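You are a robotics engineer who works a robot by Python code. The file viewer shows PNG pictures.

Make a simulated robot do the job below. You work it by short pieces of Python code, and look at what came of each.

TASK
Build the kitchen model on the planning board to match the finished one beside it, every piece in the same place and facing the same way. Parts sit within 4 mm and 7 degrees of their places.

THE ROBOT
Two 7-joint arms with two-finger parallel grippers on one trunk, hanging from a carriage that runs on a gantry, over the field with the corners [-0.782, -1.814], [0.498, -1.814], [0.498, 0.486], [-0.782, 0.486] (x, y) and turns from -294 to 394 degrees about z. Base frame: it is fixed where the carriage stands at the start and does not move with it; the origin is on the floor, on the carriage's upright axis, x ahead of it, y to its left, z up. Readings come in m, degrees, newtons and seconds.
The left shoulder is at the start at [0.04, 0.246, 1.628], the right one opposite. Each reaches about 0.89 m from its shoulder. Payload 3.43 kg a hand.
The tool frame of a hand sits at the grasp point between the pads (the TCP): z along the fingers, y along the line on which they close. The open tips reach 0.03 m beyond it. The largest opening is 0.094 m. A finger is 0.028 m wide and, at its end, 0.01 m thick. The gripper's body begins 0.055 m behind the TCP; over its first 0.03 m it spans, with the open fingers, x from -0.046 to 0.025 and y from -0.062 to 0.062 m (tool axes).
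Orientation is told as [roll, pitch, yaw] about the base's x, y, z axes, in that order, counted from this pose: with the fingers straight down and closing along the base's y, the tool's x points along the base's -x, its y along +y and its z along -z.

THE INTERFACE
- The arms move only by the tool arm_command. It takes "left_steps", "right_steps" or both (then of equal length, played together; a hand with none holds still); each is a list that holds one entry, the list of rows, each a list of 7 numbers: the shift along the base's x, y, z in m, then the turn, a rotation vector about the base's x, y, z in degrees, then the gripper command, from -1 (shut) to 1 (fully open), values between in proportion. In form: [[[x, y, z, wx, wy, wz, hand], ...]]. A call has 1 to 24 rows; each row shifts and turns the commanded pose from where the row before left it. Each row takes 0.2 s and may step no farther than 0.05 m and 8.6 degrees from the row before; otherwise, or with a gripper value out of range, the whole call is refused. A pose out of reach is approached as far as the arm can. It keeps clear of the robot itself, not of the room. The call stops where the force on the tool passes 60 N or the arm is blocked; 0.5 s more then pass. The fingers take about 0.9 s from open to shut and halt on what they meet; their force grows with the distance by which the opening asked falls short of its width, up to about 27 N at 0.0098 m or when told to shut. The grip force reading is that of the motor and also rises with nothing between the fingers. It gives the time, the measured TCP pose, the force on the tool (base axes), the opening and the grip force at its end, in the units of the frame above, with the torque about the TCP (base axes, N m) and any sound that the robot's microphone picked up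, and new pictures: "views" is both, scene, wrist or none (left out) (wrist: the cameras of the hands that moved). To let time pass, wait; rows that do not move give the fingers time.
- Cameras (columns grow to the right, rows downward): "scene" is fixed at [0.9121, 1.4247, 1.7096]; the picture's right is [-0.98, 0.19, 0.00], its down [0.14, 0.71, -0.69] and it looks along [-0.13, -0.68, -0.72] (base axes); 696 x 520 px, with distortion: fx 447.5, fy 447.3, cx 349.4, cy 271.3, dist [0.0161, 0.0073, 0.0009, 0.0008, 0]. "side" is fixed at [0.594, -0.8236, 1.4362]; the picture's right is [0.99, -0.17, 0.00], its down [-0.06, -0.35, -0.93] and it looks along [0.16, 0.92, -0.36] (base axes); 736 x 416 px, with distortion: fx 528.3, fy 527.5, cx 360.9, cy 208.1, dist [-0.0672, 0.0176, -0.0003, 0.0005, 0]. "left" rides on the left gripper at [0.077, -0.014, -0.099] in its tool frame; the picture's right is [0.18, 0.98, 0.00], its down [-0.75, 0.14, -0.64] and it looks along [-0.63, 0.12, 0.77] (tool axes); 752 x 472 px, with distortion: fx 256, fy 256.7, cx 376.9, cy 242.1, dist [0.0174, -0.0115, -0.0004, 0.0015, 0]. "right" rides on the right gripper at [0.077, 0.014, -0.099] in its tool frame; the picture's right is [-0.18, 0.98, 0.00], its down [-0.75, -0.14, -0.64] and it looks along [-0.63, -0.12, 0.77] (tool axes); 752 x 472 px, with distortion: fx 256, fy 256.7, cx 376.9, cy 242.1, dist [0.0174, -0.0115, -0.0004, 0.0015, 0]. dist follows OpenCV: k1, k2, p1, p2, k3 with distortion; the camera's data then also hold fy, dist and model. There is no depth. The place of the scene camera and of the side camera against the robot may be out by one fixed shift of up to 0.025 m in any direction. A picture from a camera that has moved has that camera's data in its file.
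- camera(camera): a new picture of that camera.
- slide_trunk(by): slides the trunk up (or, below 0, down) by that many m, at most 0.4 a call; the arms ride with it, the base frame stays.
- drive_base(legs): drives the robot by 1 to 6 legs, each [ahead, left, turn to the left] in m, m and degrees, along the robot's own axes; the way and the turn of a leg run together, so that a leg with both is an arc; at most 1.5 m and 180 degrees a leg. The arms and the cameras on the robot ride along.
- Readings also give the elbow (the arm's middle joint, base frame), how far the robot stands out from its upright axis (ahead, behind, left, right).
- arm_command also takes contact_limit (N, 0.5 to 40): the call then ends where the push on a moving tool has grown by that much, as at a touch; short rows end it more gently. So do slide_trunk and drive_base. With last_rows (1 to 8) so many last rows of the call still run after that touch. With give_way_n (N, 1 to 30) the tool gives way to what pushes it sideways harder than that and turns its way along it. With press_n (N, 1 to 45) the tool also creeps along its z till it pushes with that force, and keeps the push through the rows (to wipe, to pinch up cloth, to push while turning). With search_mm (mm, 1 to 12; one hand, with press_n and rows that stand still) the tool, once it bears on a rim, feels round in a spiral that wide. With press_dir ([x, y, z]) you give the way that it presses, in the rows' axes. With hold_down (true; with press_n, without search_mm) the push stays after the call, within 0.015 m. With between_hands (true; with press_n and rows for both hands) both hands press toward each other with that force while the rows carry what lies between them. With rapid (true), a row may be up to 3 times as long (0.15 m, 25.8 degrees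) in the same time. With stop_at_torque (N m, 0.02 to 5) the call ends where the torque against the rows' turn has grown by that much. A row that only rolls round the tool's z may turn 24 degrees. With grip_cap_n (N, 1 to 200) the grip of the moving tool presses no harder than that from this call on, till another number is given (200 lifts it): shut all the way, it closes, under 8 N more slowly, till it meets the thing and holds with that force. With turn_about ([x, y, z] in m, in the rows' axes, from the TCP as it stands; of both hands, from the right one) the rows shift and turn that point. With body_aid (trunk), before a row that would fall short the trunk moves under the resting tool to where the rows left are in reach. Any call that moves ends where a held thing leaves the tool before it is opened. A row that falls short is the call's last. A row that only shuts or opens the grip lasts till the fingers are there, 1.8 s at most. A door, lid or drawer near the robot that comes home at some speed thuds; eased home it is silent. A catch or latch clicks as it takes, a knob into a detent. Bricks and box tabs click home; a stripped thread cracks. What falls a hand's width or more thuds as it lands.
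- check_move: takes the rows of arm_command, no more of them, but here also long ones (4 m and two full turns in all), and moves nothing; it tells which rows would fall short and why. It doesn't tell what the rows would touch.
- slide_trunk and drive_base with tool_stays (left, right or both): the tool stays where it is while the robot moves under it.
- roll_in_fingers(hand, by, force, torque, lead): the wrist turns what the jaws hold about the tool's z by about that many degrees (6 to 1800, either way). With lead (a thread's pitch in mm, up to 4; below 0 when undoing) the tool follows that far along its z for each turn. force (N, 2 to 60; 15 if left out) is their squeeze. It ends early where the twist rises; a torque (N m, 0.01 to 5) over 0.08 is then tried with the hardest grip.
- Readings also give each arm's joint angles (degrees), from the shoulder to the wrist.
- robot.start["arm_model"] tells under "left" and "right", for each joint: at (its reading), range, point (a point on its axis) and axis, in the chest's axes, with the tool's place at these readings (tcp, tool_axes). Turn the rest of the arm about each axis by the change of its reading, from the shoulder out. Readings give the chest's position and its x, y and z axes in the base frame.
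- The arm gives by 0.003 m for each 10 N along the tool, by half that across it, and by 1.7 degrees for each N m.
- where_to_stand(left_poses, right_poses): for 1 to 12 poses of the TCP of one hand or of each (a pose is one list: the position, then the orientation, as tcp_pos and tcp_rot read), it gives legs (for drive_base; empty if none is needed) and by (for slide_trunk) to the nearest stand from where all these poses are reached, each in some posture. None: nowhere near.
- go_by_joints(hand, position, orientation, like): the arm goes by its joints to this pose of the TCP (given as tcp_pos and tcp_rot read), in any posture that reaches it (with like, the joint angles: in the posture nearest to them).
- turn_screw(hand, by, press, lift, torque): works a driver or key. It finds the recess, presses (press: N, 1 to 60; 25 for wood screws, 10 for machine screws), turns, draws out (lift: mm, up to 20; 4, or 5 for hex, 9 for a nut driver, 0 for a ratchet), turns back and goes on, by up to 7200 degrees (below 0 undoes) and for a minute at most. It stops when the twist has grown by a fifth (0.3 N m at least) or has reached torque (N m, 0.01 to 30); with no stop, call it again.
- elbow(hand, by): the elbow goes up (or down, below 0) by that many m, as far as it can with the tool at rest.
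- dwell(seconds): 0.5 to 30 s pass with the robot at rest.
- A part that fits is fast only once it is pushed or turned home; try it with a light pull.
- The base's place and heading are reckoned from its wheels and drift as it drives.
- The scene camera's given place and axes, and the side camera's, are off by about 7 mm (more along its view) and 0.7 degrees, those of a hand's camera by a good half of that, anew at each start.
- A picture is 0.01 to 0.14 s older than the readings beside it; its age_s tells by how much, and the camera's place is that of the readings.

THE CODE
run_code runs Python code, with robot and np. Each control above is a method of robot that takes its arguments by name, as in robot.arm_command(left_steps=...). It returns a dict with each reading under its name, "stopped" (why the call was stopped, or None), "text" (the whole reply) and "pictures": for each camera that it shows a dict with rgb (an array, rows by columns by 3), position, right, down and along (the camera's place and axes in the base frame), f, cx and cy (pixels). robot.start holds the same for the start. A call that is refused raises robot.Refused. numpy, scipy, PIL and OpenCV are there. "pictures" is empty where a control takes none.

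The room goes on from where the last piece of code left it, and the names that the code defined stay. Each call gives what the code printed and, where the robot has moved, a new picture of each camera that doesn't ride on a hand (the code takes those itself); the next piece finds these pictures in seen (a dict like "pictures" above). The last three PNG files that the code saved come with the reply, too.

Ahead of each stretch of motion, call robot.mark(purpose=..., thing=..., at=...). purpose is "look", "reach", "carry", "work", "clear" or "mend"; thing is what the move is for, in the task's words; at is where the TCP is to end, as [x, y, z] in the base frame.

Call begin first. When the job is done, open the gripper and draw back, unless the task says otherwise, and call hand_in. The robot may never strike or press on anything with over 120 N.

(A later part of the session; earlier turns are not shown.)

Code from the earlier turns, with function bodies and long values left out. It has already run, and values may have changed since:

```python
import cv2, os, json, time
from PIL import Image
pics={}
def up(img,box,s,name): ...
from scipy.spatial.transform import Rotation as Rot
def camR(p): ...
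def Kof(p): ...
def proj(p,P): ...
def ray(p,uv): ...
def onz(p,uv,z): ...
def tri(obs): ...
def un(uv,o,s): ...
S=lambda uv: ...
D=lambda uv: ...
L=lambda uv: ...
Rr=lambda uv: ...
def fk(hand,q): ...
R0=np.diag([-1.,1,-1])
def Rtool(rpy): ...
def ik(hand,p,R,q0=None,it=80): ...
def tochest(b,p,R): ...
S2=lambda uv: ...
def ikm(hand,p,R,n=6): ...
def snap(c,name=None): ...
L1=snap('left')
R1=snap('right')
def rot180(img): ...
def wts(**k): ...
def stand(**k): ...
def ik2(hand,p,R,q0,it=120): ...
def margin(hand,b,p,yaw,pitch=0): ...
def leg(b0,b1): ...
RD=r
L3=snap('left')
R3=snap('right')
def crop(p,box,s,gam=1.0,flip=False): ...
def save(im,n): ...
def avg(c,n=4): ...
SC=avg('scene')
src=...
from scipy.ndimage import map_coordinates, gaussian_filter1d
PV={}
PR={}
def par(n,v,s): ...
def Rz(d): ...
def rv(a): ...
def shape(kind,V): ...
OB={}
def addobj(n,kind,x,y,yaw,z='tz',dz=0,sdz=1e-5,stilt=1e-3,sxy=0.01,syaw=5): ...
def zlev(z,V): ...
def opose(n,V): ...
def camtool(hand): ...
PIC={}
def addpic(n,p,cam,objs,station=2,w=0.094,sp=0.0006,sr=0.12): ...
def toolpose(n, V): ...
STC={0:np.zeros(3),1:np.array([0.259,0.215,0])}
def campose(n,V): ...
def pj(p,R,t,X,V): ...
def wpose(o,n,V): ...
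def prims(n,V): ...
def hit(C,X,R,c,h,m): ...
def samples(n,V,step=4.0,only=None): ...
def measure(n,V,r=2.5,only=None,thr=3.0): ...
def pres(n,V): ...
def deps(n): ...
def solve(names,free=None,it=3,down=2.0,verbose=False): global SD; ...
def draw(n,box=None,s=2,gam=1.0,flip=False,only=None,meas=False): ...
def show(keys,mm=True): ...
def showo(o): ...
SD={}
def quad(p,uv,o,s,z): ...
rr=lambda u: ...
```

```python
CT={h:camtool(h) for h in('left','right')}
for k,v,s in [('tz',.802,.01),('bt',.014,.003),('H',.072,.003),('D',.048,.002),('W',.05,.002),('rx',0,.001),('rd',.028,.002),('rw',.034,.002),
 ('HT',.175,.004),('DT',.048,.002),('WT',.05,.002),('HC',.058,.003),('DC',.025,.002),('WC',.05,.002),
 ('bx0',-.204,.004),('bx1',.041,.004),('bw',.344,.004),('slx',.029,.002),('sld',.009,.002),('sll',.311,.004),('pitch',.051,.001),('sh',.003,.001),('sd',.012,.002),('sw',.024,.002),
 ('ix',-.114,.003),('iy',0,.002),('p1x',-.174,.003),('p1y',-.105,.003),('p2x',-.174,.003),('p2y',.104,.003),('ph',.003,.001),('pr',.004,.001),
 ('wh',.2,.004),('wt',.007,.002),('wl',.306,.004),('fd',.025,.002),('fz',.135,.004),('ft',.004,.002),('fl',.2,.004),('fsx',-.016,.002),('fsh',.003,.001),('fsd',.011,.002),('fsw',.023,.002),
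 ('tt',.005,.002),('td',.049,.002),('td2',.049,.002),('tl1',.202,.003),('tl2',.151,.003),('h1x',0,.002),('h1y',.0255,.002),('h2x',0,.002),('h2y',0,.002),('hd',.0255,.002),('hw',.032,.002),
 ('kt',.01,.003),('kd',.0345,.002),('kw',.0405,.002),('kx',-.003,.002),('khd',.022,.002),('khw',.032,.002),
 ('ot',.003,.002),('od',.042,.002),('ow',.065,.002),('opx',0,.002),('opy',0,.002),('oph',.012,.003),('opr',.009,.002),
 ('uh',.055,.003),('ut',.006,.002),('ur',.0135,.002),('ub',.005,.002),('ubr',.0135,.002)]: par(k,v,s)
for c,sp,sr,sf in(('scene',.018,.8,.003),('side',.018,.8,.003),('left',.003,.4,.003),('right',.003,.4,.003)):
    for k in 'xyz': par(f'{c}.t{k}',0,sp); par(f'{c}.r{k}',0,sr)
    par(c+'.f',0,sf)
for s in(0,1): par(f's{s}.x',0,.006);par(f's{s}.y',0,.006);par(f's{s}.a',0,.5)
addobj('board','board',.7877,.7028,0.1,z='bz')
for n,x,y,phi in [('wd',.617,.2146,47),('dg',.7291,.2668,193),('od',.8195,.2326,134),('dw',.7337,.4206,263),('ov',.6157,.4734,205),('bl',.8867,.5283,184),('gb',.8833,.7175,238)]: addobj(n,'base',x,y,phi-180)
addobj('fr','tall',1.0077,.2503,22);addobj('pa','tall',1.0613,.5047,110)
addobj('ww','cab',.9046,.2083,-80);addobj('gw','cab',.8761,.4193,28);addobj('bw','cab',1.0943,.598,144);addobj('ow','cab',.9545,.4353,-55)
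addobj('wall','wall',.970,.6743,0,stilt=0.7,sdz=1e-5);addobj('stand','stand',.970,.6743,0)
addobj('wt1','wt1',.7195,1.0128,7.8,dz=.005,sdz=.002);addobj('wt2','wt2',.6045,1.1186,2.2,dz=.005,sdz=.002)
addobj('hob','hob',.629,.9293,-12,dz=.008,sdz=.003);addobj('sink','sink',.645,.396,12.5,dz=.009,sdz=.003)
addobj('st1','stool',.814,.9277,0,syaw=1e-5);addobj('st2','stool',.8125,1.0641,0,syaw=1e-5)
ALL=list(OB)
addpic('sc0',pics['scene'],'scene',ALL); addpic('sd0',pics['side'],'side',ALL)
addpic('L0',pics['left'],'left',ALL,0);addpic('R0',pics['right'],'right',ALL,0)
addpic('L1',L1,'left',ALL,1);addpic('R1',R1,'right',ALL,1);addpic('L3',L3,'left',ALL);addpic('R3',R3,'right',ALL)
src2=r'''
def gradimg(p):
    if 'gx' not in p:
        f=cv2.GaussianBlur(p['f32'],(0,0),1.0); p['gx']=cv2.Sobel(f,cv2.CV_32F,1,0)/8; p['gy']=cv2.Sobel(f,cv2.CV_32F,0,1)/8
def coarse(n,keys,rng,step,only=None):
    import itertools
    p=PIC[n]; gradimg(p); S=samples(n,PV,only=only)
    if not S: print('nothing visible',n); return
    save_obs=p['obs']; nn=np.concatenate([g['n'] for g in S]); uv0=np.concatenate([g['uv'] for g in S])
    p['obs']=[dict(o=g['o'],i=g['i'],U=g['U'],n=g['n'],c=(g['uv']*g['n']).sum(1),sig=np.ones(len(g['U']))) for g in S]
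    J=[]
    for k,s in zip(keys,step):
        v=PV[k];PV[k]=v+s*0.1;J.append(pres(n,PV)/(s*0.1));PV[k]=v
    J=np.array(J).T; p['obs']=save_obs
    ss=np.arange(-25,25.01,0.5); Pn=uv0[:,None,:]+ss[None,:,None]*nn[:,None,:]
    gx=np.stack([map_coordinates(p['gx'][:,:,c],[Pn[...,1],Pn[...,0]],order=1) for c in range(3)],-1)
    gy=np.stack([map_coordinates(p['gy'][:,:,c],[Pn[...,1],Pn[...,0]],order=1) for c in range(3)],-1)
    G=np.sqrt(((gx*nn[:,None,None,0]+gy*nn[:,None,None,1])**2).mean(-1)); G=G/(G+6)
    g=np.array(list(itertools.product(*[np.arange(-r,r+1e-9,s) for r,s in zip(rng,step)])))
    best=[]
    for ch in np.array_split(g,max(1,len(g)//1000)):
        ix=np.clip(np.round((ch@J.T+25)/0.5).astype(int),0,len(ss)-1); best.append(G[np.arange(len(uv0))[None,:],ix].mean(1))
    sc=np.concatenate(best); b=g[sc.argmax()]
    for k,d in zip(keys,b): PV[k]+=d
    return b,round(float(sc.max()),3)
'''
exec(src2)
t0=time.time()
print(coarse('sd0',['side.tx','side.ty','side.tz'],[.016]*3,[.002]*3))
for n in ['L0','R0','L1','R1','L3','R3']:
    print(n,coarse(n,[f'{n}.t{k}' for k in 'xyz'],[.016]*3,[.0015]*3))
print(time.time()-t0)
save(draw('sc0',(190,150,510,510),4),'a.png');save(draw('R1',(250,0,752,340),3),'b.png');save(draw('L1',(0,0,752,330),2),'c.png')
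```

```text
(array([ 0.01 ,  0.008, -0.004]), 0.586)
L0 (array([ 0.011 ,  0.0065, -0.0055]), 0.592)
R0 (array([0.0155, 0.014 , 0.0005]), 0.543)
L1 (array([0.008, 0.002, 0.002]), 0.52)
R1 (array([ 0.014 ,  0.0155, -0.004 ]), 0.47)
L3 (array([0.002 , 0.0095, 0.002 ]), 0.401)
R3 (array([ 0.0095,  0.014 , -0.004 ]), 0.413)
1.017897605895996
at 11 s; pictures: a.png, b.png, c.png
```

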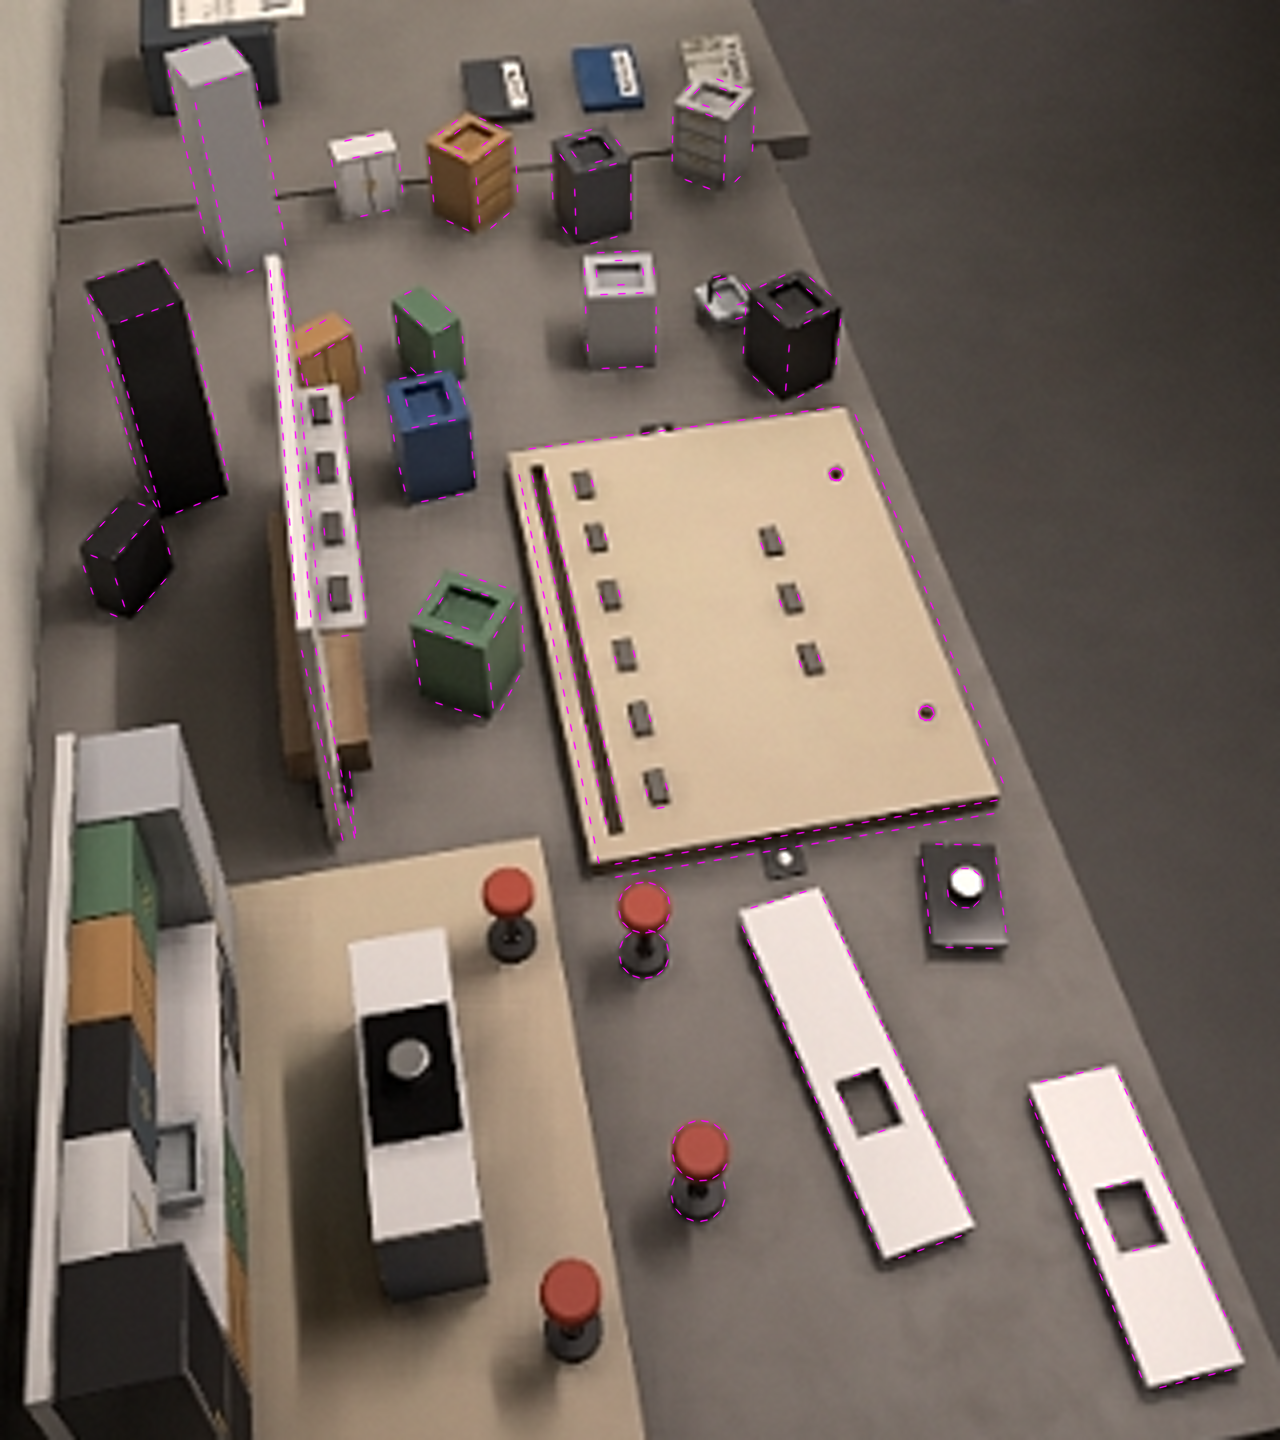

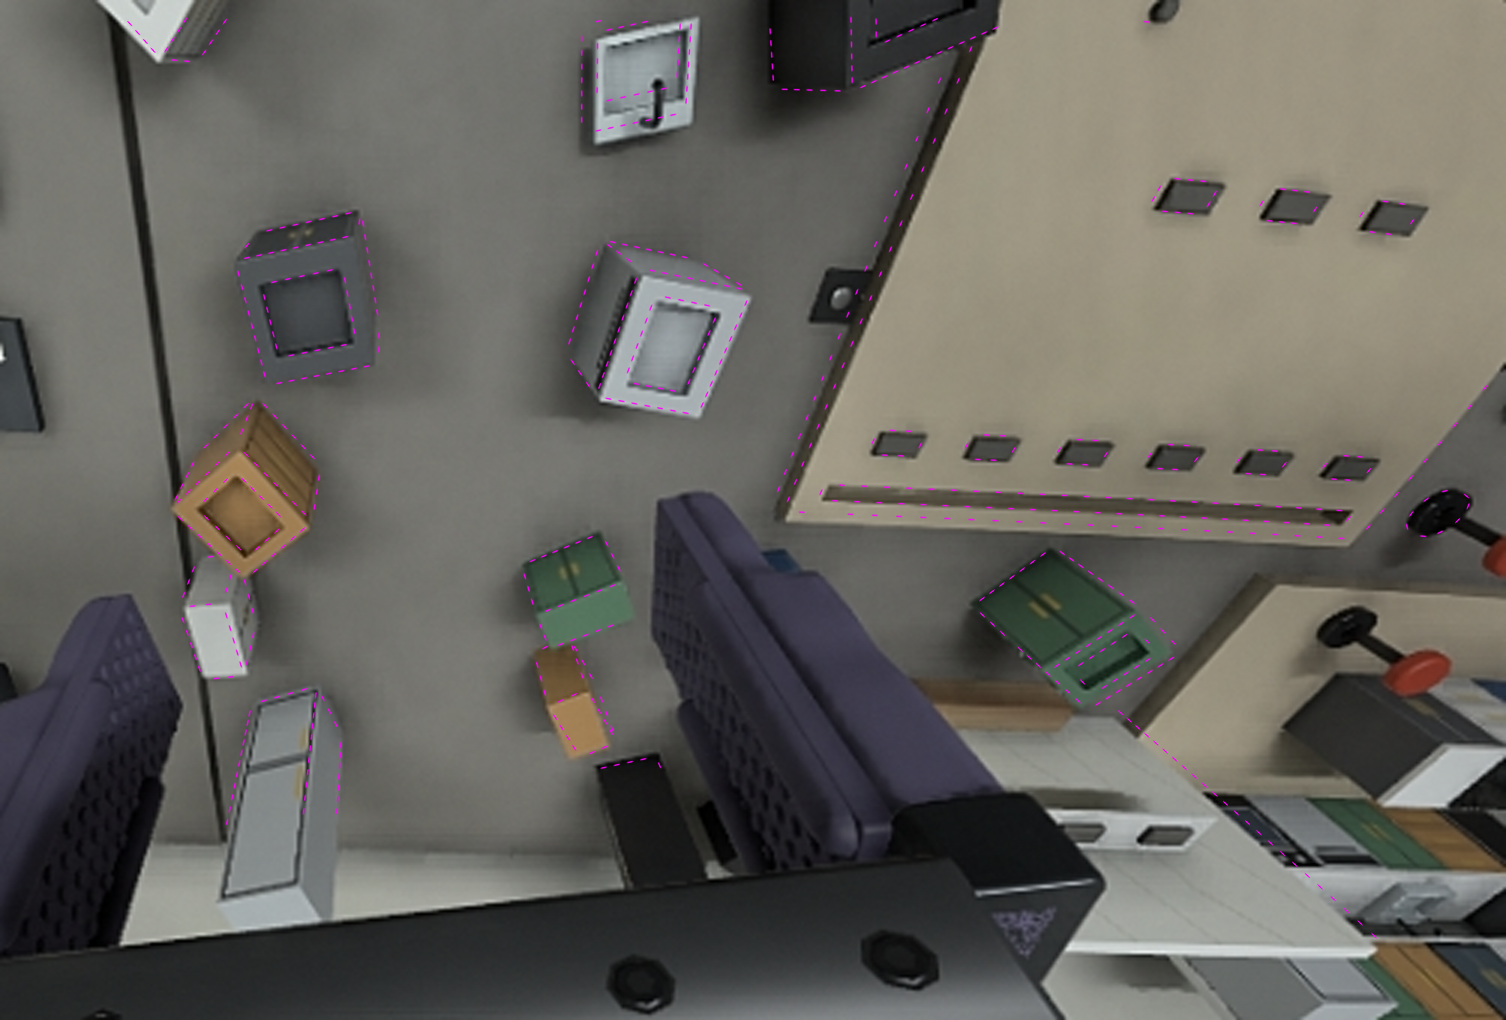

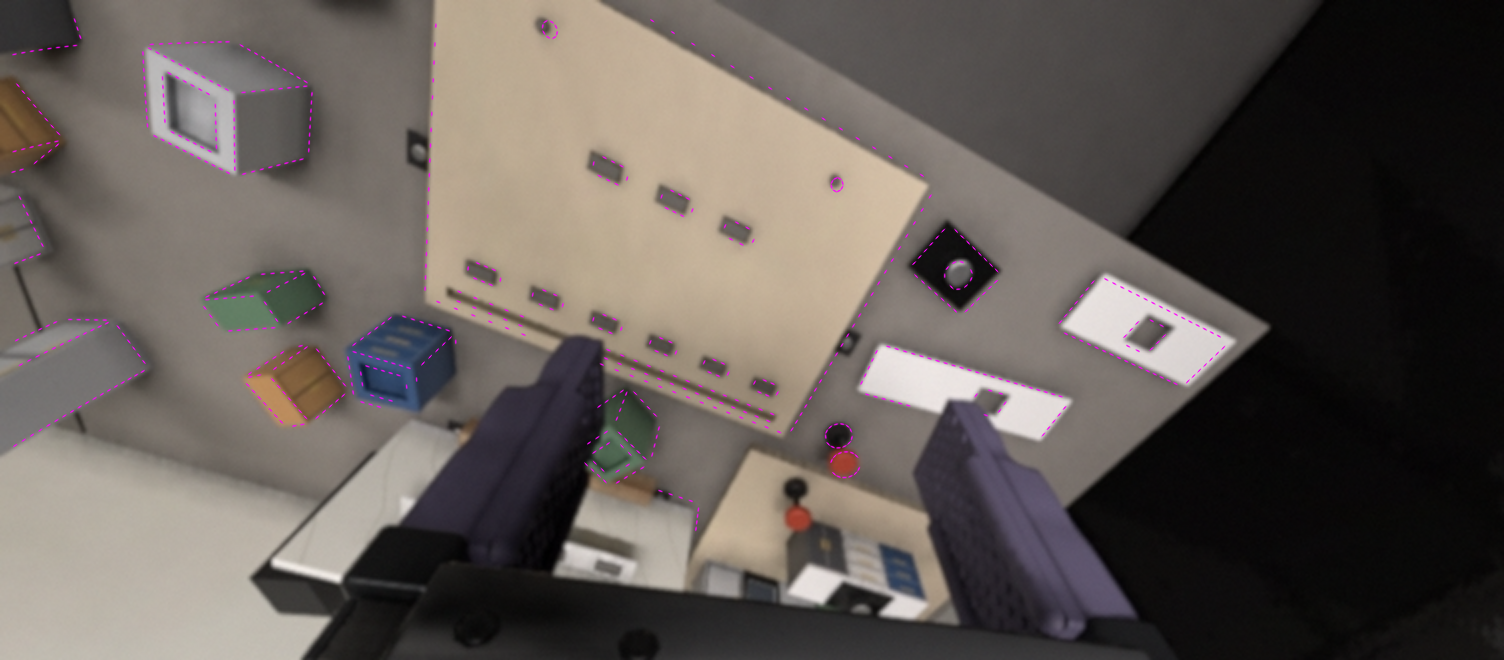

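```python
par('bx0',-.2015,.004);par('bx1',.0435,.004);PV['sink.x']=.648;PV['sink.y']=.401
PV['wall.x']=.972;PV['wall.ry']=-0.5
HP=['L0','R0','L1','R1','L3','R3']; NP=['sc0','sd0']+HP
for n in HP:
    for k in 'xyz': PR[f'{n}.t{k}']=(PV[f'{n}.t{k}'],.004); PR[f'{n}.r{k}']=(0,.5)
t0=time.time()
for r_ in(4,3,2.5,2):
    for n in NP: measure(n,PV,r_)
    solve(NP,verbose=True)
for n in HP:
    for k in 'xyz': PR[f'{n}.t{k}']=(0,.0006); PR[f'{n}.r{k}']=(0,.12)
for k in list(PV):
    if k[-2:] in('.x','.y') and k.split('.')[0] in OB: PR[k]=(PV[k],.03)
solve(NP,it=5);solve(NP,it=3)
for r_ in(2,1.5):
    for n in NP: measure(n,PV,r_)
    solve(NP,verbose=True)
print(time.time()-t0)
show([k for k in PV if '.' not in k])
for c in('scene','side','left','right','s0','s1')+tuple(HP): show([k for k in PV if k.startswith(c+'.')])
for o in OB: showo(o)
save(draw('sc0',(190,150,510,510),4),'a.png');save(draw('R1',(250,0,752,340),3),'b.png');save(draw('L3',(0,0,752,250),2,0.8),'c.png')
```

```text
sc0 803 med 0.37 | sd0 552 med 0.69 | L0 450 med 0.59 | R0 356 med 0.38 | L1 711 med 0.46 | R1 674 med 0.45 | L3 386 med 1.11 | R3 286 med 0.99 | 
sc0 812 med 0.37 | sd0 553 med 0.55 | L0 434 med 0.48 | R0 364 med 0.34 | L1 698 med 0.4 | R1 683 med 0.38 | L3 425 med 0.7 | R3 330 med 0.55 | 
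sc0 811 med 0.37 | sd0 549 med 0.53 | L0 439 med 0.44 | R0 363 med 0.35 | L1 693 med 0.39 | R1 677 med 0.36 | L3 423 med 0.62 | R3 323 med 0.53 | 
sc0 807 med 0.36 | sd0 548 med 0.51 | L0 435 med 0.41 | R0 362 med 0.34 | L1 688 med 0.39 | R1 672 med 0.36 | L3 400 med 0.53 | R3 321 med 0.5 | 
sc0 805 med 0.36 | sd0 544 med 0.53 | L0 434 med 0.43 | R0 354 med 0.34 | L1 694 med 0.39 | R1 661 med 0.36 | L3 391 med 0.47 | R3 320 med 0.51 | 
sc0 801 med 0.35 | sd0 539 med 0.5 | L0 426 med 0.42 | R0 354 med 0.35 | L1 687 med 0.39 | R1 655 med 0.35 | L3 384 med 0.47 | R3 316 med 0.49 | 
9.050318002700806
tz=802.33±2.51 bt=15.53±0.19 H=71.24±0.28 D=47.90±0.19 W=49.67±0.20 rx=0.09±0.10 rd=28.21±0.19 rw=34.26±0.23 HT=177.11±0.63 DT=48.24±0.20 WT=49.02±0.22 HC=59.16±0.29 DC=26.70±0.20 WC=49.66±0.26 bx0=-199.75±0.71 bx1=46.86±0.31 bw=340.20±1.13 slx=29.15±0.25 sld=9.00±0.19 sll=308.40±1.68 pitch=51.05±0.20 sh=3.61±0.39 sd=12.14±0.34 sw=23.97±0.52 ix=-114.90±0.44 iy=0.17±0.32 p1x=-174.76±0.64 p1y=-105.04±0.46 p2x=-174.91±0.67 p2y=105.18±0.48 ph=3.62±0.55 pr=3.56±0.15 wh=204.19±0.87 wt=8.17±0.10 wl=306.46±1.23 fd=26.97±0.15 fz=137.65±0.67 ft=3.13±1.05 fl=200.40±0.80 fsx=-17.03±0.12 fsh=3.48±0.61 fsd=13.75±0.16 fsw=23.88±0.38 tt=2.90±0.70 td=49.08±0.49 td2=48.90±0.39 tl1=202.09±1.05 tl2=150.96±0.93 h1x=-0.12±0.44 h1y=24.80±0.59 h2x=-0.31±0.31 h2y=-0.91±0.50 hd=25.13±0.47 hw=30.48±0.59 kt=8.89±0.70 kd=33.73±0.49 kw=40.27±0.41 kx=-3.13±0.28 khd=22.26±0.31 khw=32.80±0.42 ot=2.51±1.41 od=41.48±0.38 ow=63.80±0.97 opx=0.13±0.41 opy=0.91±0.62 oph=10.79±0.90 opr=9.67±0.30 uh=53.46±0.68 ut=6.68±1.02 ur=13.72±0.33 ub=5.73±0.63 ubr=13.63±0.25
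scene.tx=-1.58±4.07 scene.rx=-0.05±0.06 scene.ty=-8.92±4.40 scene.ry=-0.09±0.15 scene.tz=4.40±3.35 scene.rz=0.09±0.15 scene.f=1.36±2.57
side.tx=7.88±5.00 side.rx=-0.08±0.04 side.ty=-21.52±5.70 side.ry=0.14±0.19 side.tz=0.97±2.80 side.rz=0.20±0.09 side.f=1.19±2.59
left.tx=0.12±2.16 left.rx=0.10±0.08 left.ty=1.28±2.15 left.ry=0.83±0.15 left.tz=-1.33±2.09 left.rz=0.31±0.16 left.f=-1.21±1.56
right.tx=-0.27±2.14 right.rx=0.87±0.08 right.ty=2.02±2.13 right.ry=0.16±0.15 right.tz=1.51±2.09 right.rz=0.02±0.16 right.f=0.76±1.80
s0.x=2.83±2.06 s0.y=-0.73±2.30 s0.a=-0.04±0.10
s1.x=1.70±1.46 s1.y=-1.41±1.66 s1.a=0.02±0.10
L0.tx=0.13±0.55 L0.rx=0.05±0.08 L0.ty=0.37±0.53 L0.ry=0.04±0.09 L0.tz=-0.48±0.45 L0.rz=0.06±0.09
R0.tx=-0.10±0.55 R0.rx=0.01±0.08 R0.ty=-0.38±0.53 R0.ry=-0.01±0.08 R0.tz=-0.01±0.51 R0.rz=-0.03±0.09
L1.tx=-0.03±0.55 L1.rx=-0.10±0.08 L1.ty=-0.45±0.52 L1.ry=0.02±0.08 L1.tz=0.79±0.42 L1.rz=-0.06±0.09
R1.tx=0.05±0.54 R1.rx=-0.05±0.08 R1.ty=0.43±0.52 R1.ry=-0.10±0.08 R1.tz=-0.14±0.46 R1.rz=0.02±0.09
L3.tx=0.01±0.54 L3.rx=-0.04±0.09 L3.ty=0.10±0.54 L3.ry=-0.10±0.09 L3.tz=-0.26±0.46 L3.rz=-0.04±0.09
R3.tx=-0.03±0.54 R3.rx=0.03±0.08 R3.ty=0.06±0.53 R3.ry=0.01±0.08 R3.tz=0.09±0.47 R3.rz=-0.01±0.09
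board.x=783.52±2.27 board.y=689.85±2.25 board.a=0.21±0.20
wd.x=612.10±2.37 wd.y=195.99±2.40 wd.a=-129.62±0.49
dg.x=723.89±2.19 dg.y=250.07±2.21 dg.a=12.67±0.47
od.x=817.46±2.18 od.y=215.92±2.18 od.a=-49.14±0.50
dw.x=730.30±2.10 dw.y=408.03±2.12 dw.a=83.35±0.31
ov.x=610.17±2.23 ov.y=458.04±2.28 ov.a=21.17±0.42
bl.x=882.95±2.07 bl.y=515.15±2.07 bl.a=7.71±0.53
gb.x=880.72±2.25 gb.y=703.40±2.24 gb.a=57.06±0.62
fr.x=1005.62±2.17 fr.y=236.31±2.17 fr.a=20.82±0.31
pa.x=1058.90±2.12 pa.y=493.20±2.12 pa.a=109.40±0.26
ww.x=901.54±2.19 ww.y=194.18±2.19 ww.a=-82.54±0.55
gw.x=872.92±2.05 gw.y=405.29±2.06 gw.a=29.39±0.61
bw.x=1090.95±2.23 bw.y=583.93±2.23 bw.a=145.50±1.14
ow.x=955.08±2.05 ow.y=419.47±2.05 ow.a=-61.57±0.54
wall.x=974.08±2.22 wall.y=660.41±2.21 wall.a=0.19±0.20 wall.rx=-0.02±0.18 wall.ry=-1.84±0.07
stand.x=970.00 stand.y=674.30 stand.a=0.00
wt1.x=715.12±2.91 wt1.y=1000.85±2.86 wt1.z=7.84±0.63 wt1.a=7.65±0.26
wt2.x=599.34±3.26 wt2.y=1107.37±3.21 wt2.z=7.97±0.68 wt2.a=1.73±0.27
hob.x=623.34±2.80 hob.y=915.73±2.79 hob.z=8.36±1.29 hob.a=-11.57±0.62
sink.x=643.81±2.21 sink.y=385.49±2.23 sink.z=8.68±0.71 sink.a=12.57±0.61
st1.x=809.75±2.67 st1.y=915.87±2.62
st2.x=808.68±3.00 st2.y=1052.89±2.94
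at 11 s; pictures: a.png, b.png, c.png
```

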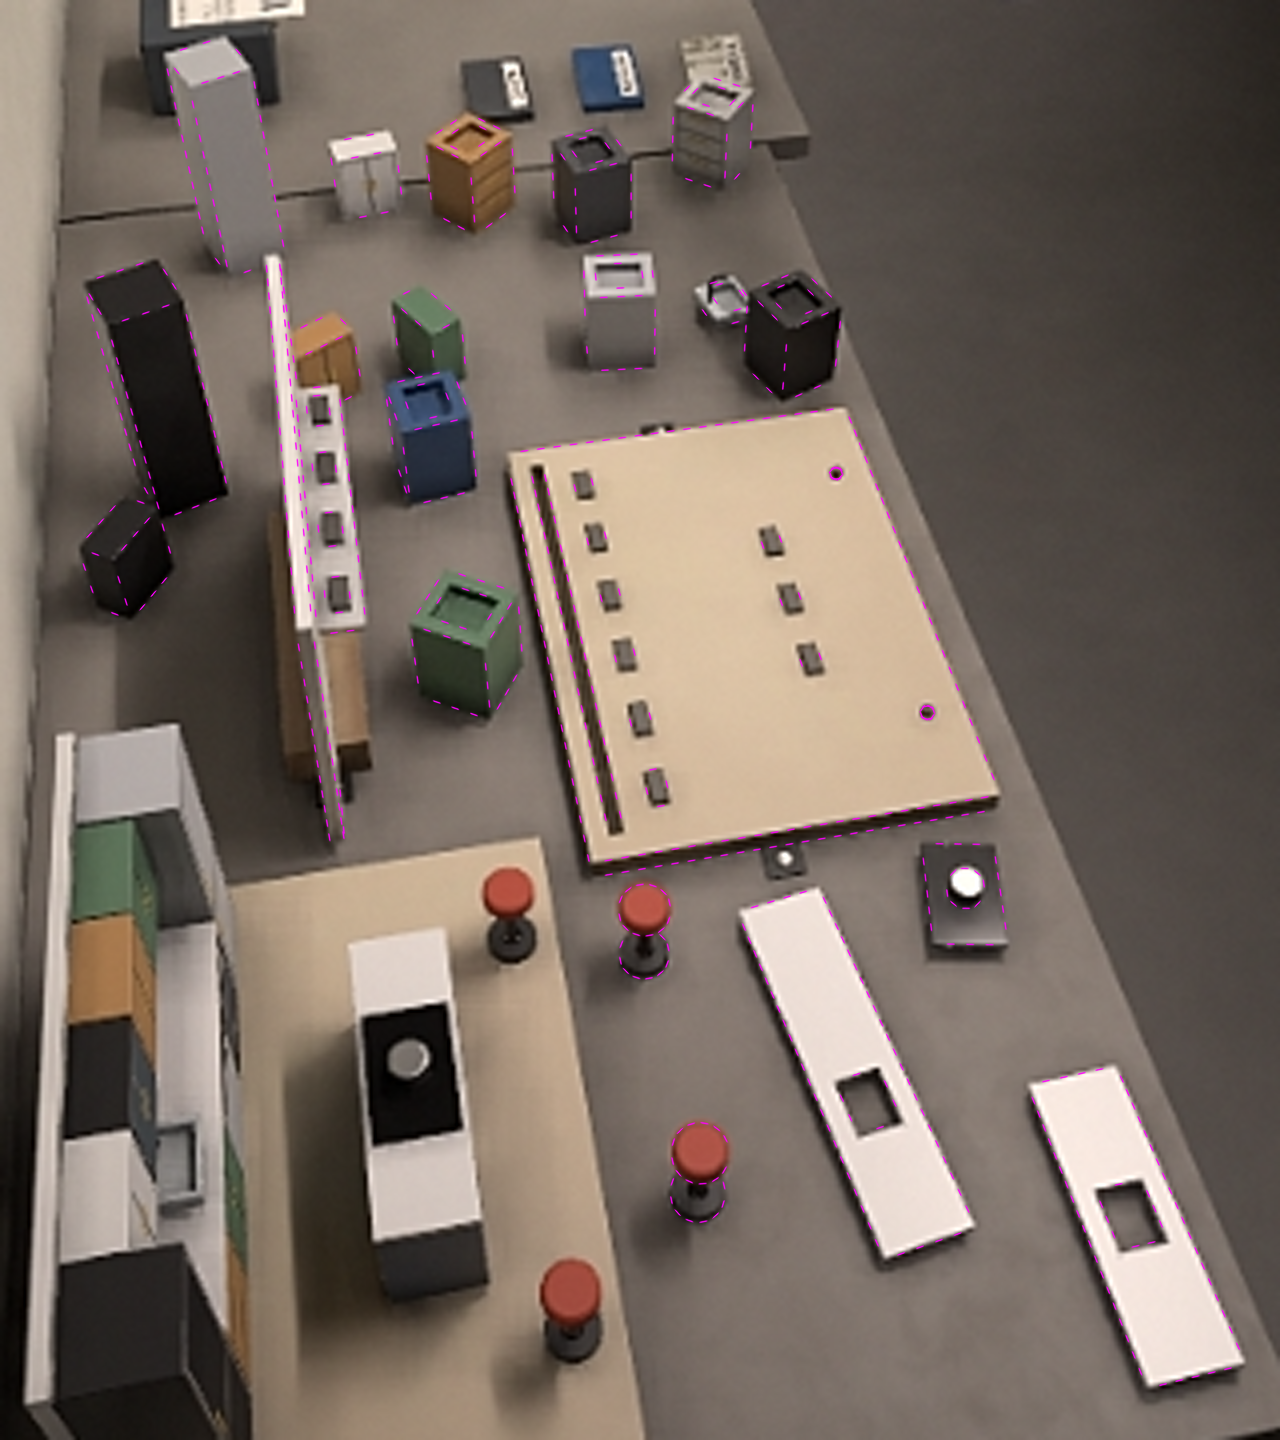

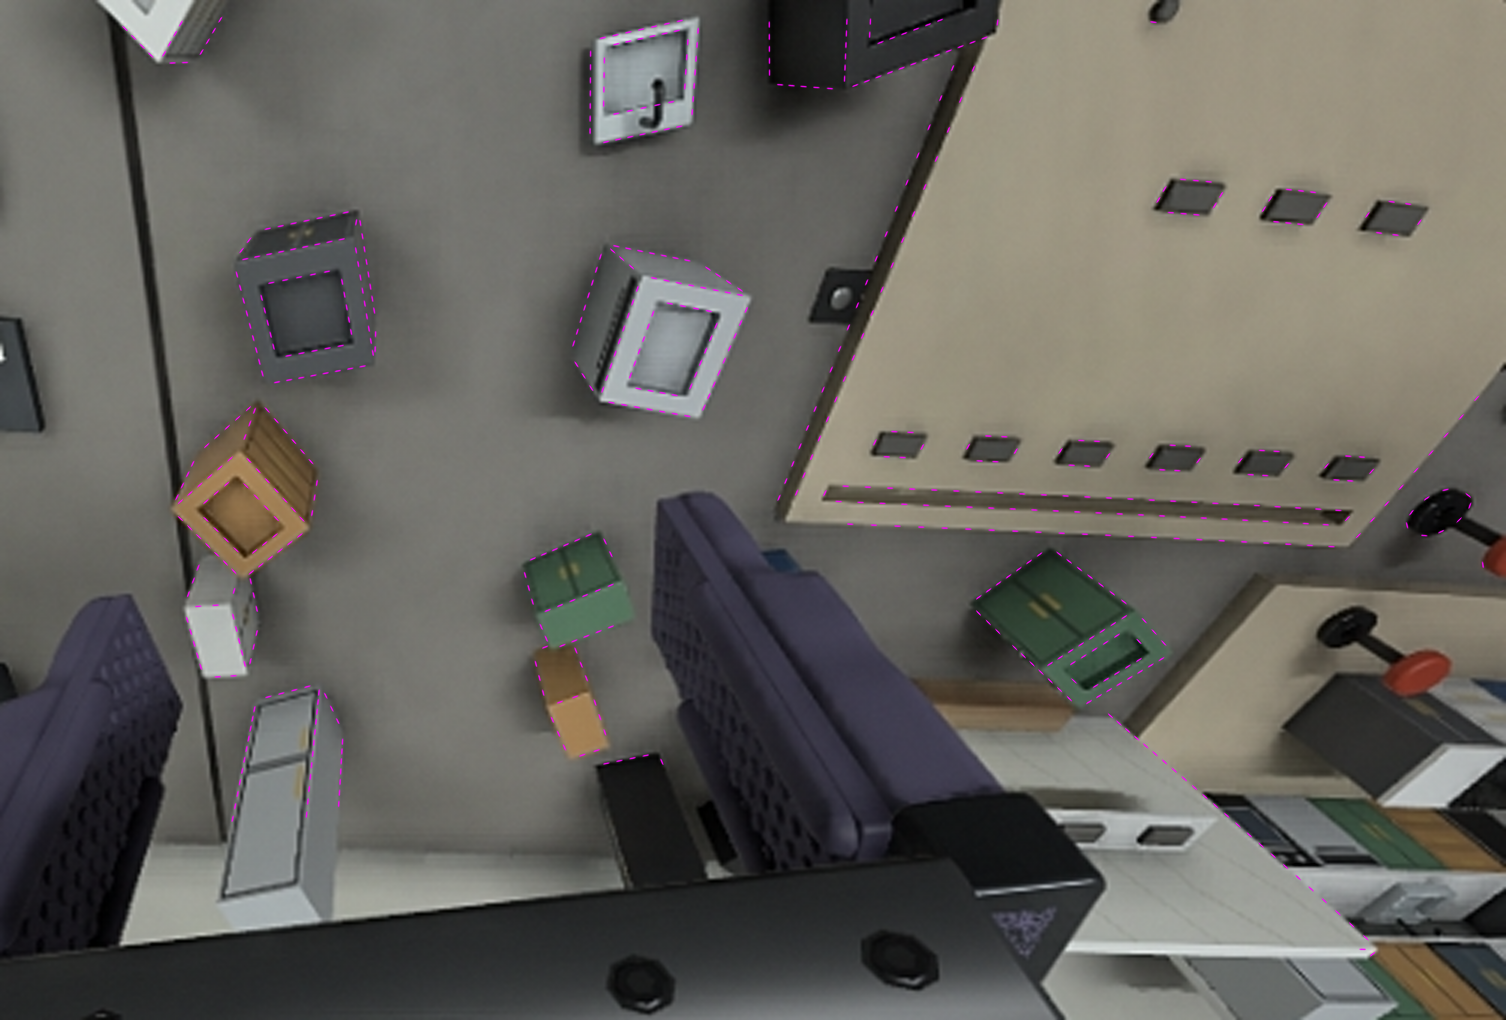

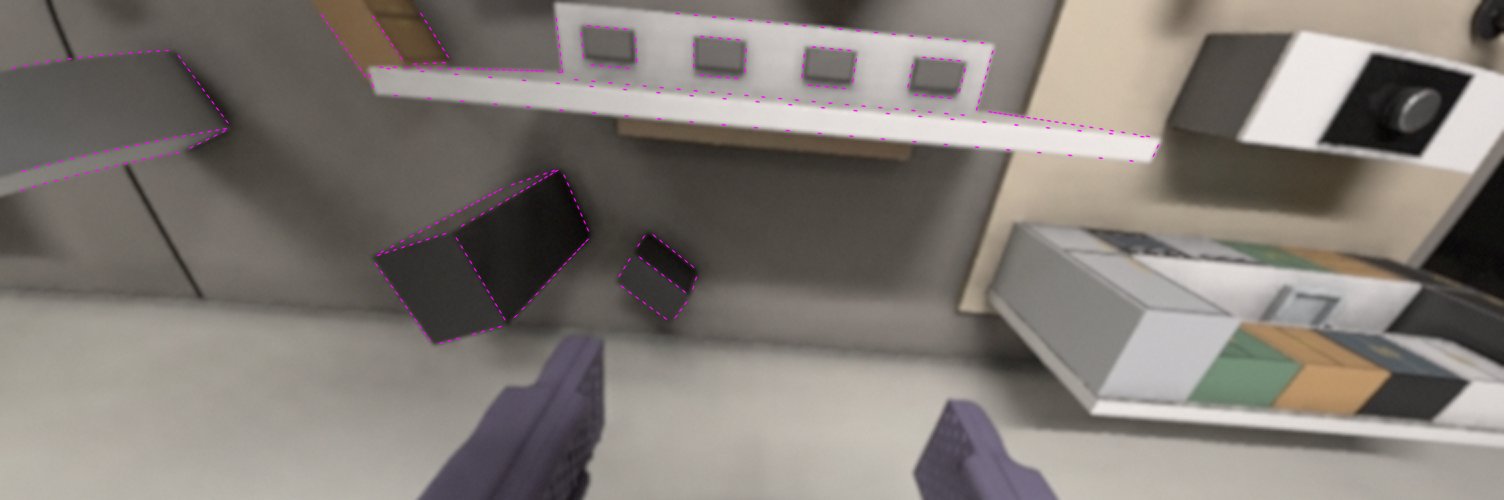

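```python
src3=r'''
def gw_(w): return float(np.clip(w/0.047-1,-1,1))
GR={'left':1.0,'right':1.0}
def cur(hand='left'):
    return np.array(RD[hand+'_tcp_pos']),Rot.from_euler('xyz',RD[hand+'_tcp_rot'],degrees=True)
YAW={'left':-5.9,'right':-5.8}
def smooth(W,rad):
    W=[np.array(w,float) for w in W]; out=[W[0]]
    for i in range(1,len(W)-1):
        a,b,c=W[i-1],W[i],W[i+1]; la=np.linalg.norm((b-a)[:3])+1e-9; lc=np.linalg.norm((c-b)[:3])+1e-9
        r=rad[i-1] if hasattr(rad,'__len__') else rad
        p0=b+(a-b)*min(r/la,0.5); p2=b+(c-b)*min(r/lc,0.5)
        out+=list(np.linspace(out[-1],p0,30)[1:])
        out+=[(1-t)**2*p0+2*t*(1-t)*b+t*t*p2 for t in np.linspace(0,1,20)[1:]]
    out+=list(np.linspace(out[-1],W[-1],30)[1:])
    return np.array(out)
def mkrows(hand,wps,rad=0.04,v=0.045,w=8.3,start=None,n=None,ramp=(1.5,2.0),endrot=None):
    # wps: [x,y,z,yaw,grip(,pitch)] ; yaw is continuous (not wrapped)
    p,R=cur(hand) if start is None else start
    e=R.as_euler('ZYX',degrees=True); y0=e[0]+360*np.round((YAW[hand]-e[0])/360)
    W=[list(p)+[y0,GR[hand],e[1],e[2]]]
    for q in wps:
        q=list(q); W.append(q+[0]*(7-len(q)))
    P=smooth(W,rad); d=np.diff(P,axis=0)
    c=np.maximum(np.linalg.norm(d[:,:3],axis=1)/v,np.linalg.norm(d[:,[3,5,6]],axis=1)/w)+1e-9; C=np.r_[0,np.cumsum(c)]
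    N=n or max(2,int(np.ceil(C[-1]+(ramp[0]+ramp[1])/2)))
    t=np.linspace(0,N,N*40+1); sp=np.minimum(1,np.minimum(t/ramp[0]+1e-3,(N-t)/ramp[1]+1e-3)); s=np.cumsum(sp); s=(s-s[0])/(s[-1]-s[0])*C[-1]
    Q=np.stack([np.interp(s[::40],C,P[:,k]) for k in range(7)],1)
    Rs=Rot.from_euler('ZYX',Q[:,[3,5,6]],degrees=True)
    rows=[[*(Q[i+1,:3]-Q[i,:3]),*(Rs[i+1]*Rs[i].inv()).as_rotvec(degrees=True),Q[i+1,4]] for i in range(N)]
    return [[round(float(x),6) for x in r] for r in rows],Q
def brief(r,hand='left'):
    print('t',r['t'],'pos',r[hand+'_tcp_pos'],'rot',r[hand+'_tcp_rot'],'F',r[hand+'_ft_force'],'T',r[hand+'_ft_torque'],'w',r[hand+'_grip_width'],r[hand+'_grip_force'],'q',r[hand+'_joint angles'],'trunk',r['trunk travel left (down, up)'][1],'stop',r['stopped'])
    for l in r['text'].split('\n'):
        if not l.startswith(('t:','left_','right_','trunk travel','robot x','stands out','chest ','stops so far')) or 'mean' in l: print('  >',l)
def chk(rows,hand='left'):
    if len(rows)>24:
        k=int(np.ceil(len(rows)/24)); m=[]
        for i in range(0,len(rows),k):
            g=np.array(rows[i:i+k]); R=Rot.identity()
            for x in g: R=Rot.from_rotvec(x[3:6],degrees=True)*R
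            m.append([float(x) for x in [*g[:,:3].sum(0),*R.as_rotvec(degrees=True),g[-1,6]]])
        rows=m
    return robot.check_move(**{hand+'_steps':[rows]})
def run(rows,hand='left',quiet=False,**k):
    global RD
    nch=int(np.ceil(len(rows)/24))
    for ch in np.array_split(np.arange(len(rows)),nch):
        RD=robot.arm_command(**{hand+'_steps':[[rows[i] for i in ch]]},**k); GR[hand]=rows[ch[-1]][6]
        y=RD[hand+'_tcp_rot'][2]; ye=YAW[hand]+sum(rows[i][5] for i in ch); YAW[hand]=y+360*np.round((ye-y)/360)
        if RD['stopped']: break
    if not quiet: brief(RD,hand)
    return RD
def trunk(by,**k):
    global RD
    RD=robot.slide_trunk(by=by,**k); brief(RD); return RD
'''
exec(src3)
def P2(o): return np.array([PV[o+'.x'],PV[o+'.y']])
robot.mark(purpose='reach',thing='oven unit',at=[0.610,0.458,0.876])
trunk(-0.08)
x,y=P2('ov'); a=PV['ov.a']-90; g=gw_(0.07)
rl,Q=mkrows('left',[[0.84,0.58,1.075,-35,0.8],[x,y,0.99,a,g],[x,y,0.936,a,g]],rad=0.06)
rr_,Q2=mkrows('right',[[0.86,0.0,1.115,-12,1],[0.78,-0.14,1.12,-20,1]],rad=0.1,n=len(rl))
print(len(rl)); c=robot.check_move(left_steps=[rl],right_steps=[rr_]); print({k:v for k,v in c.items() if k!='pictures'})
```

```text
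t 12.6 pos [1.0279, 0.6617, 1.0724] rot [0.1, 0.0, -5.9] F [0.2, 0.2, 0.3] T [0.01, -0.01, 0.04] w 0.0943 0.0 q [15.2, 6.9, 19.3, 83.2, 7.4, -99.9, -27.8] trunk 0.08 stop None
14
{'stopped': None, 'text': "right hand would fall short: row 7, 8, 9, 10, 11, 12, 13, 14 (row 7: the arm would meet the robot's body; short by 0.021 m and 1.0 degrees; another posture of the arm reaches the last pose; with body_aid the robot looks for a place from which the rows are in reach)", 'right hand would fall short': "row 7, 8, 9, 10, 11, 12, 13, 14 (row 7: the arm would meet the robot's body; short by 0.021 m and 1.0 degrees; another posture of the arm reaches the last pose; with body_aid the robot looks for a place from which the rows are in reach)"}
at 13 s; pictures: scene, side
```

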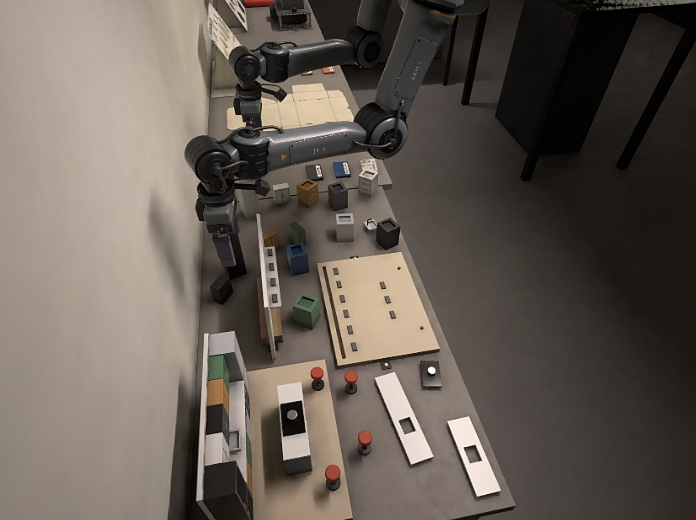

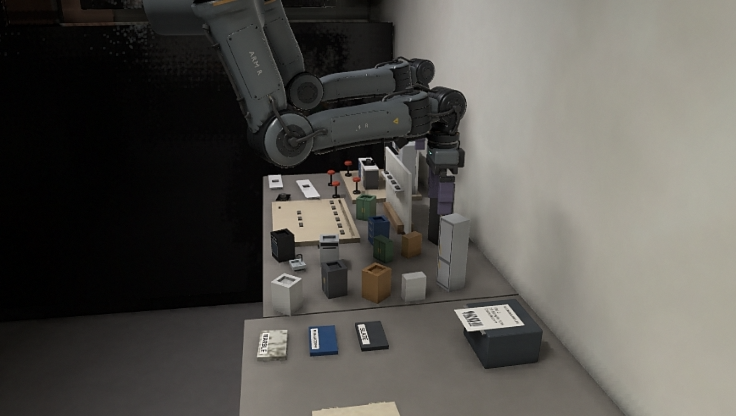

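```python
ok=None
for tgt in ([0.78,-0.14,1.11,25],[0.8,-0.16,1.11,40],[0.8,-0.16,1.09,25],[0.82,-0.16,1.07,10]):
    rr_,Q2=mkrows('right',[[0.89,0.02,1.07,(tgt[3]-6)/2,1],tgt+[1]],rad=0.1,n=len(rl))
    c=robot.check_move(left_steps=[rl],right_steps=[rr_]); print(tgt,c['text'])
    if 'short' not in c['text']: ok=rr_; break
if ok:
    RD=robot.arm_command(left_steps=[rl],right_steps=[ok]); GR['left']=rl[-1][6]; YAW['left']=RD['left_tcp_rot'][2]; YAW['right']=RD['right_tcp_rot'][2]
    brief(RD);brief(RD,'right')
    p=avg('left',3); addpic('a1',p,'left',ALL,w=RD['left_grip_width']); save(draw('a1',flip=True,gam=0.8),'a.png')
```

```text
[0.78, -0.14, 1.11, 25] right hand would fall short: row 6, 7, 8, 9, 10, 11, 12, 13, 14 (row 6: the arm would meet the robot's body; short by 0.031 m and 3.0 degrees; another posture of the arm reaches the last pose; with body_aid the robot looks for a place from which the rows are in reach)
[0.8, -0.16, 1.11, 40] right hand would fall short: row 5, 6, 7, 8, 9, 10, 11, 12, 13, 14 (row 5: the arm would meet the robot's body; short by 0.01 m and 1.0 degrees; another posture of the arm reaches the last pose; with body_aid the robot looks for a place from which the rows are in reach)
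[0.8, -0.16, 1.09, 25] right hand would fall short: row 6, 7, 8, 9, 10, 11, 12, 13, 14 (row 6: the arm would meet the robot's body; short by 0.03 m and 2.0 degrees; another posture of the arm reaches the last pose; with body_aid the robot looks for a place from which the rows are in reach)
[0.82, -0.16, 1.07, 10] right hand would fall short: row 7, 8, 9, 10, 11, 12, 13, 14 (row 7: the arm would meet the robot's body; short by 0.03 m and 1.0 degrees; another posture of the arm reaches the last pose; with body_aid the robot looks for a place from which the rows are in reach)
at 13 s; pictures: scene, side
```

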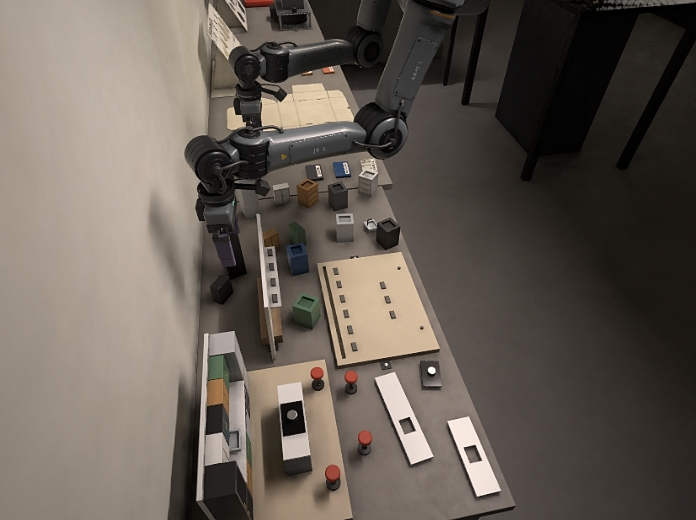

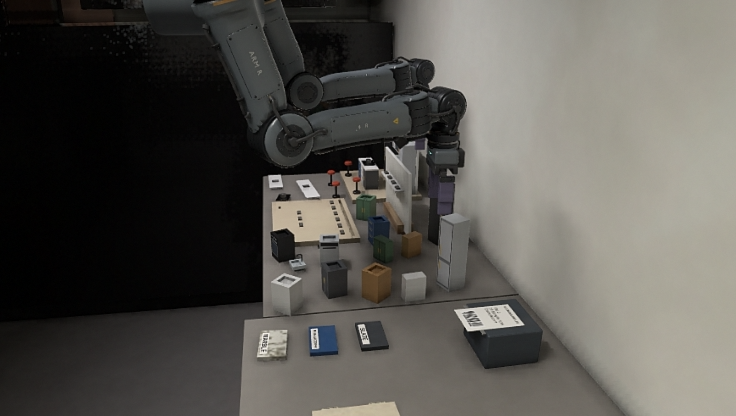

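```python
ok=None
for mid,tgt in (([0.92,0.08,1.06,-50],[0.8,-0.15,1.11,-85]),([0.93,0.1,1.057,-55],[0.8,-0.15,1.09,-90]),([0.93,0.1,1.057,-55],[0.84,-0.15,1.06,-90])):
    rr_,Q2=mkrows('right',[mid+[1],tgt+[1]],rad=0.1); n=max(len(rr_),14)
    rr_,Q2=mkrows('right',[mid+[1],tgt+[1]],rad=0.1,n=n)
    rl,Q=mkrows('left',[[0.84,0.58,1.075,-35,0.8],[x,y,0.99,a,g],[x,y,0.936,a,g]],rad=0.06,n=n)
    c=robot.check_move(left_steps=[rl],right_steps=[rr_]); print(tgt,n,c['text'])
    if 'short' not in c['text']: ok=rr_; break
if ok:
    RD=robot.arm_command(left_steps=[rl],right_steps=[ok]); GR['left']=rl[-1][6]; YAW['left']=RD['left_tcp_rot'][2]; YAW['right']=RD['right_tcp_rot'][2]
    brief(RD);brief(RD,'right')
    p=avg('left',3); addpic('a1',p,'left',ALL,w=RD['left_grip_width']); save(draw('a1',flip=True,gam=0.8),'a.png')
```

```text
[0.8, -0.15, 1.11, -85] 14 every row is in reach
t 16.1 pos [0.6081, 0.4575, 0.9363] rot [-0.1, 0.1, -68.6] F [0.6, 0.3, -0.5] T [-0.02, 0.0, -0.03] w 0.07 0.0 q [-42.4, 27.3, -30.3, 114.7, 6.4, -65.9, -28.8] trunk 0.08 stop None
  > left joints allow a turn about the tool's z of: [270.0, -100.0]
  > right joints allow a turn about the tool's z of: [140.0, -20.0]
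t 16.1 pos [0.7992, -0.1475, 1.1096] rot [0.2, 0.1, -85.0] F [0.3, 0.6, 0.0] T [-0.01, -0.02, -0.01] w 0.094 0.1 q [-9.4, 10.1, 11.4, 115.2, 34.4, -111.1, 36.9] trunk 0.08 stop None
  > left joints allow a turn about the tool's z of: [270.0, -100.0]
  > right joints allow a turn about the tool's z of: [140.0, -20.0]
at 16 s; pictures: scene, side, a.png
```

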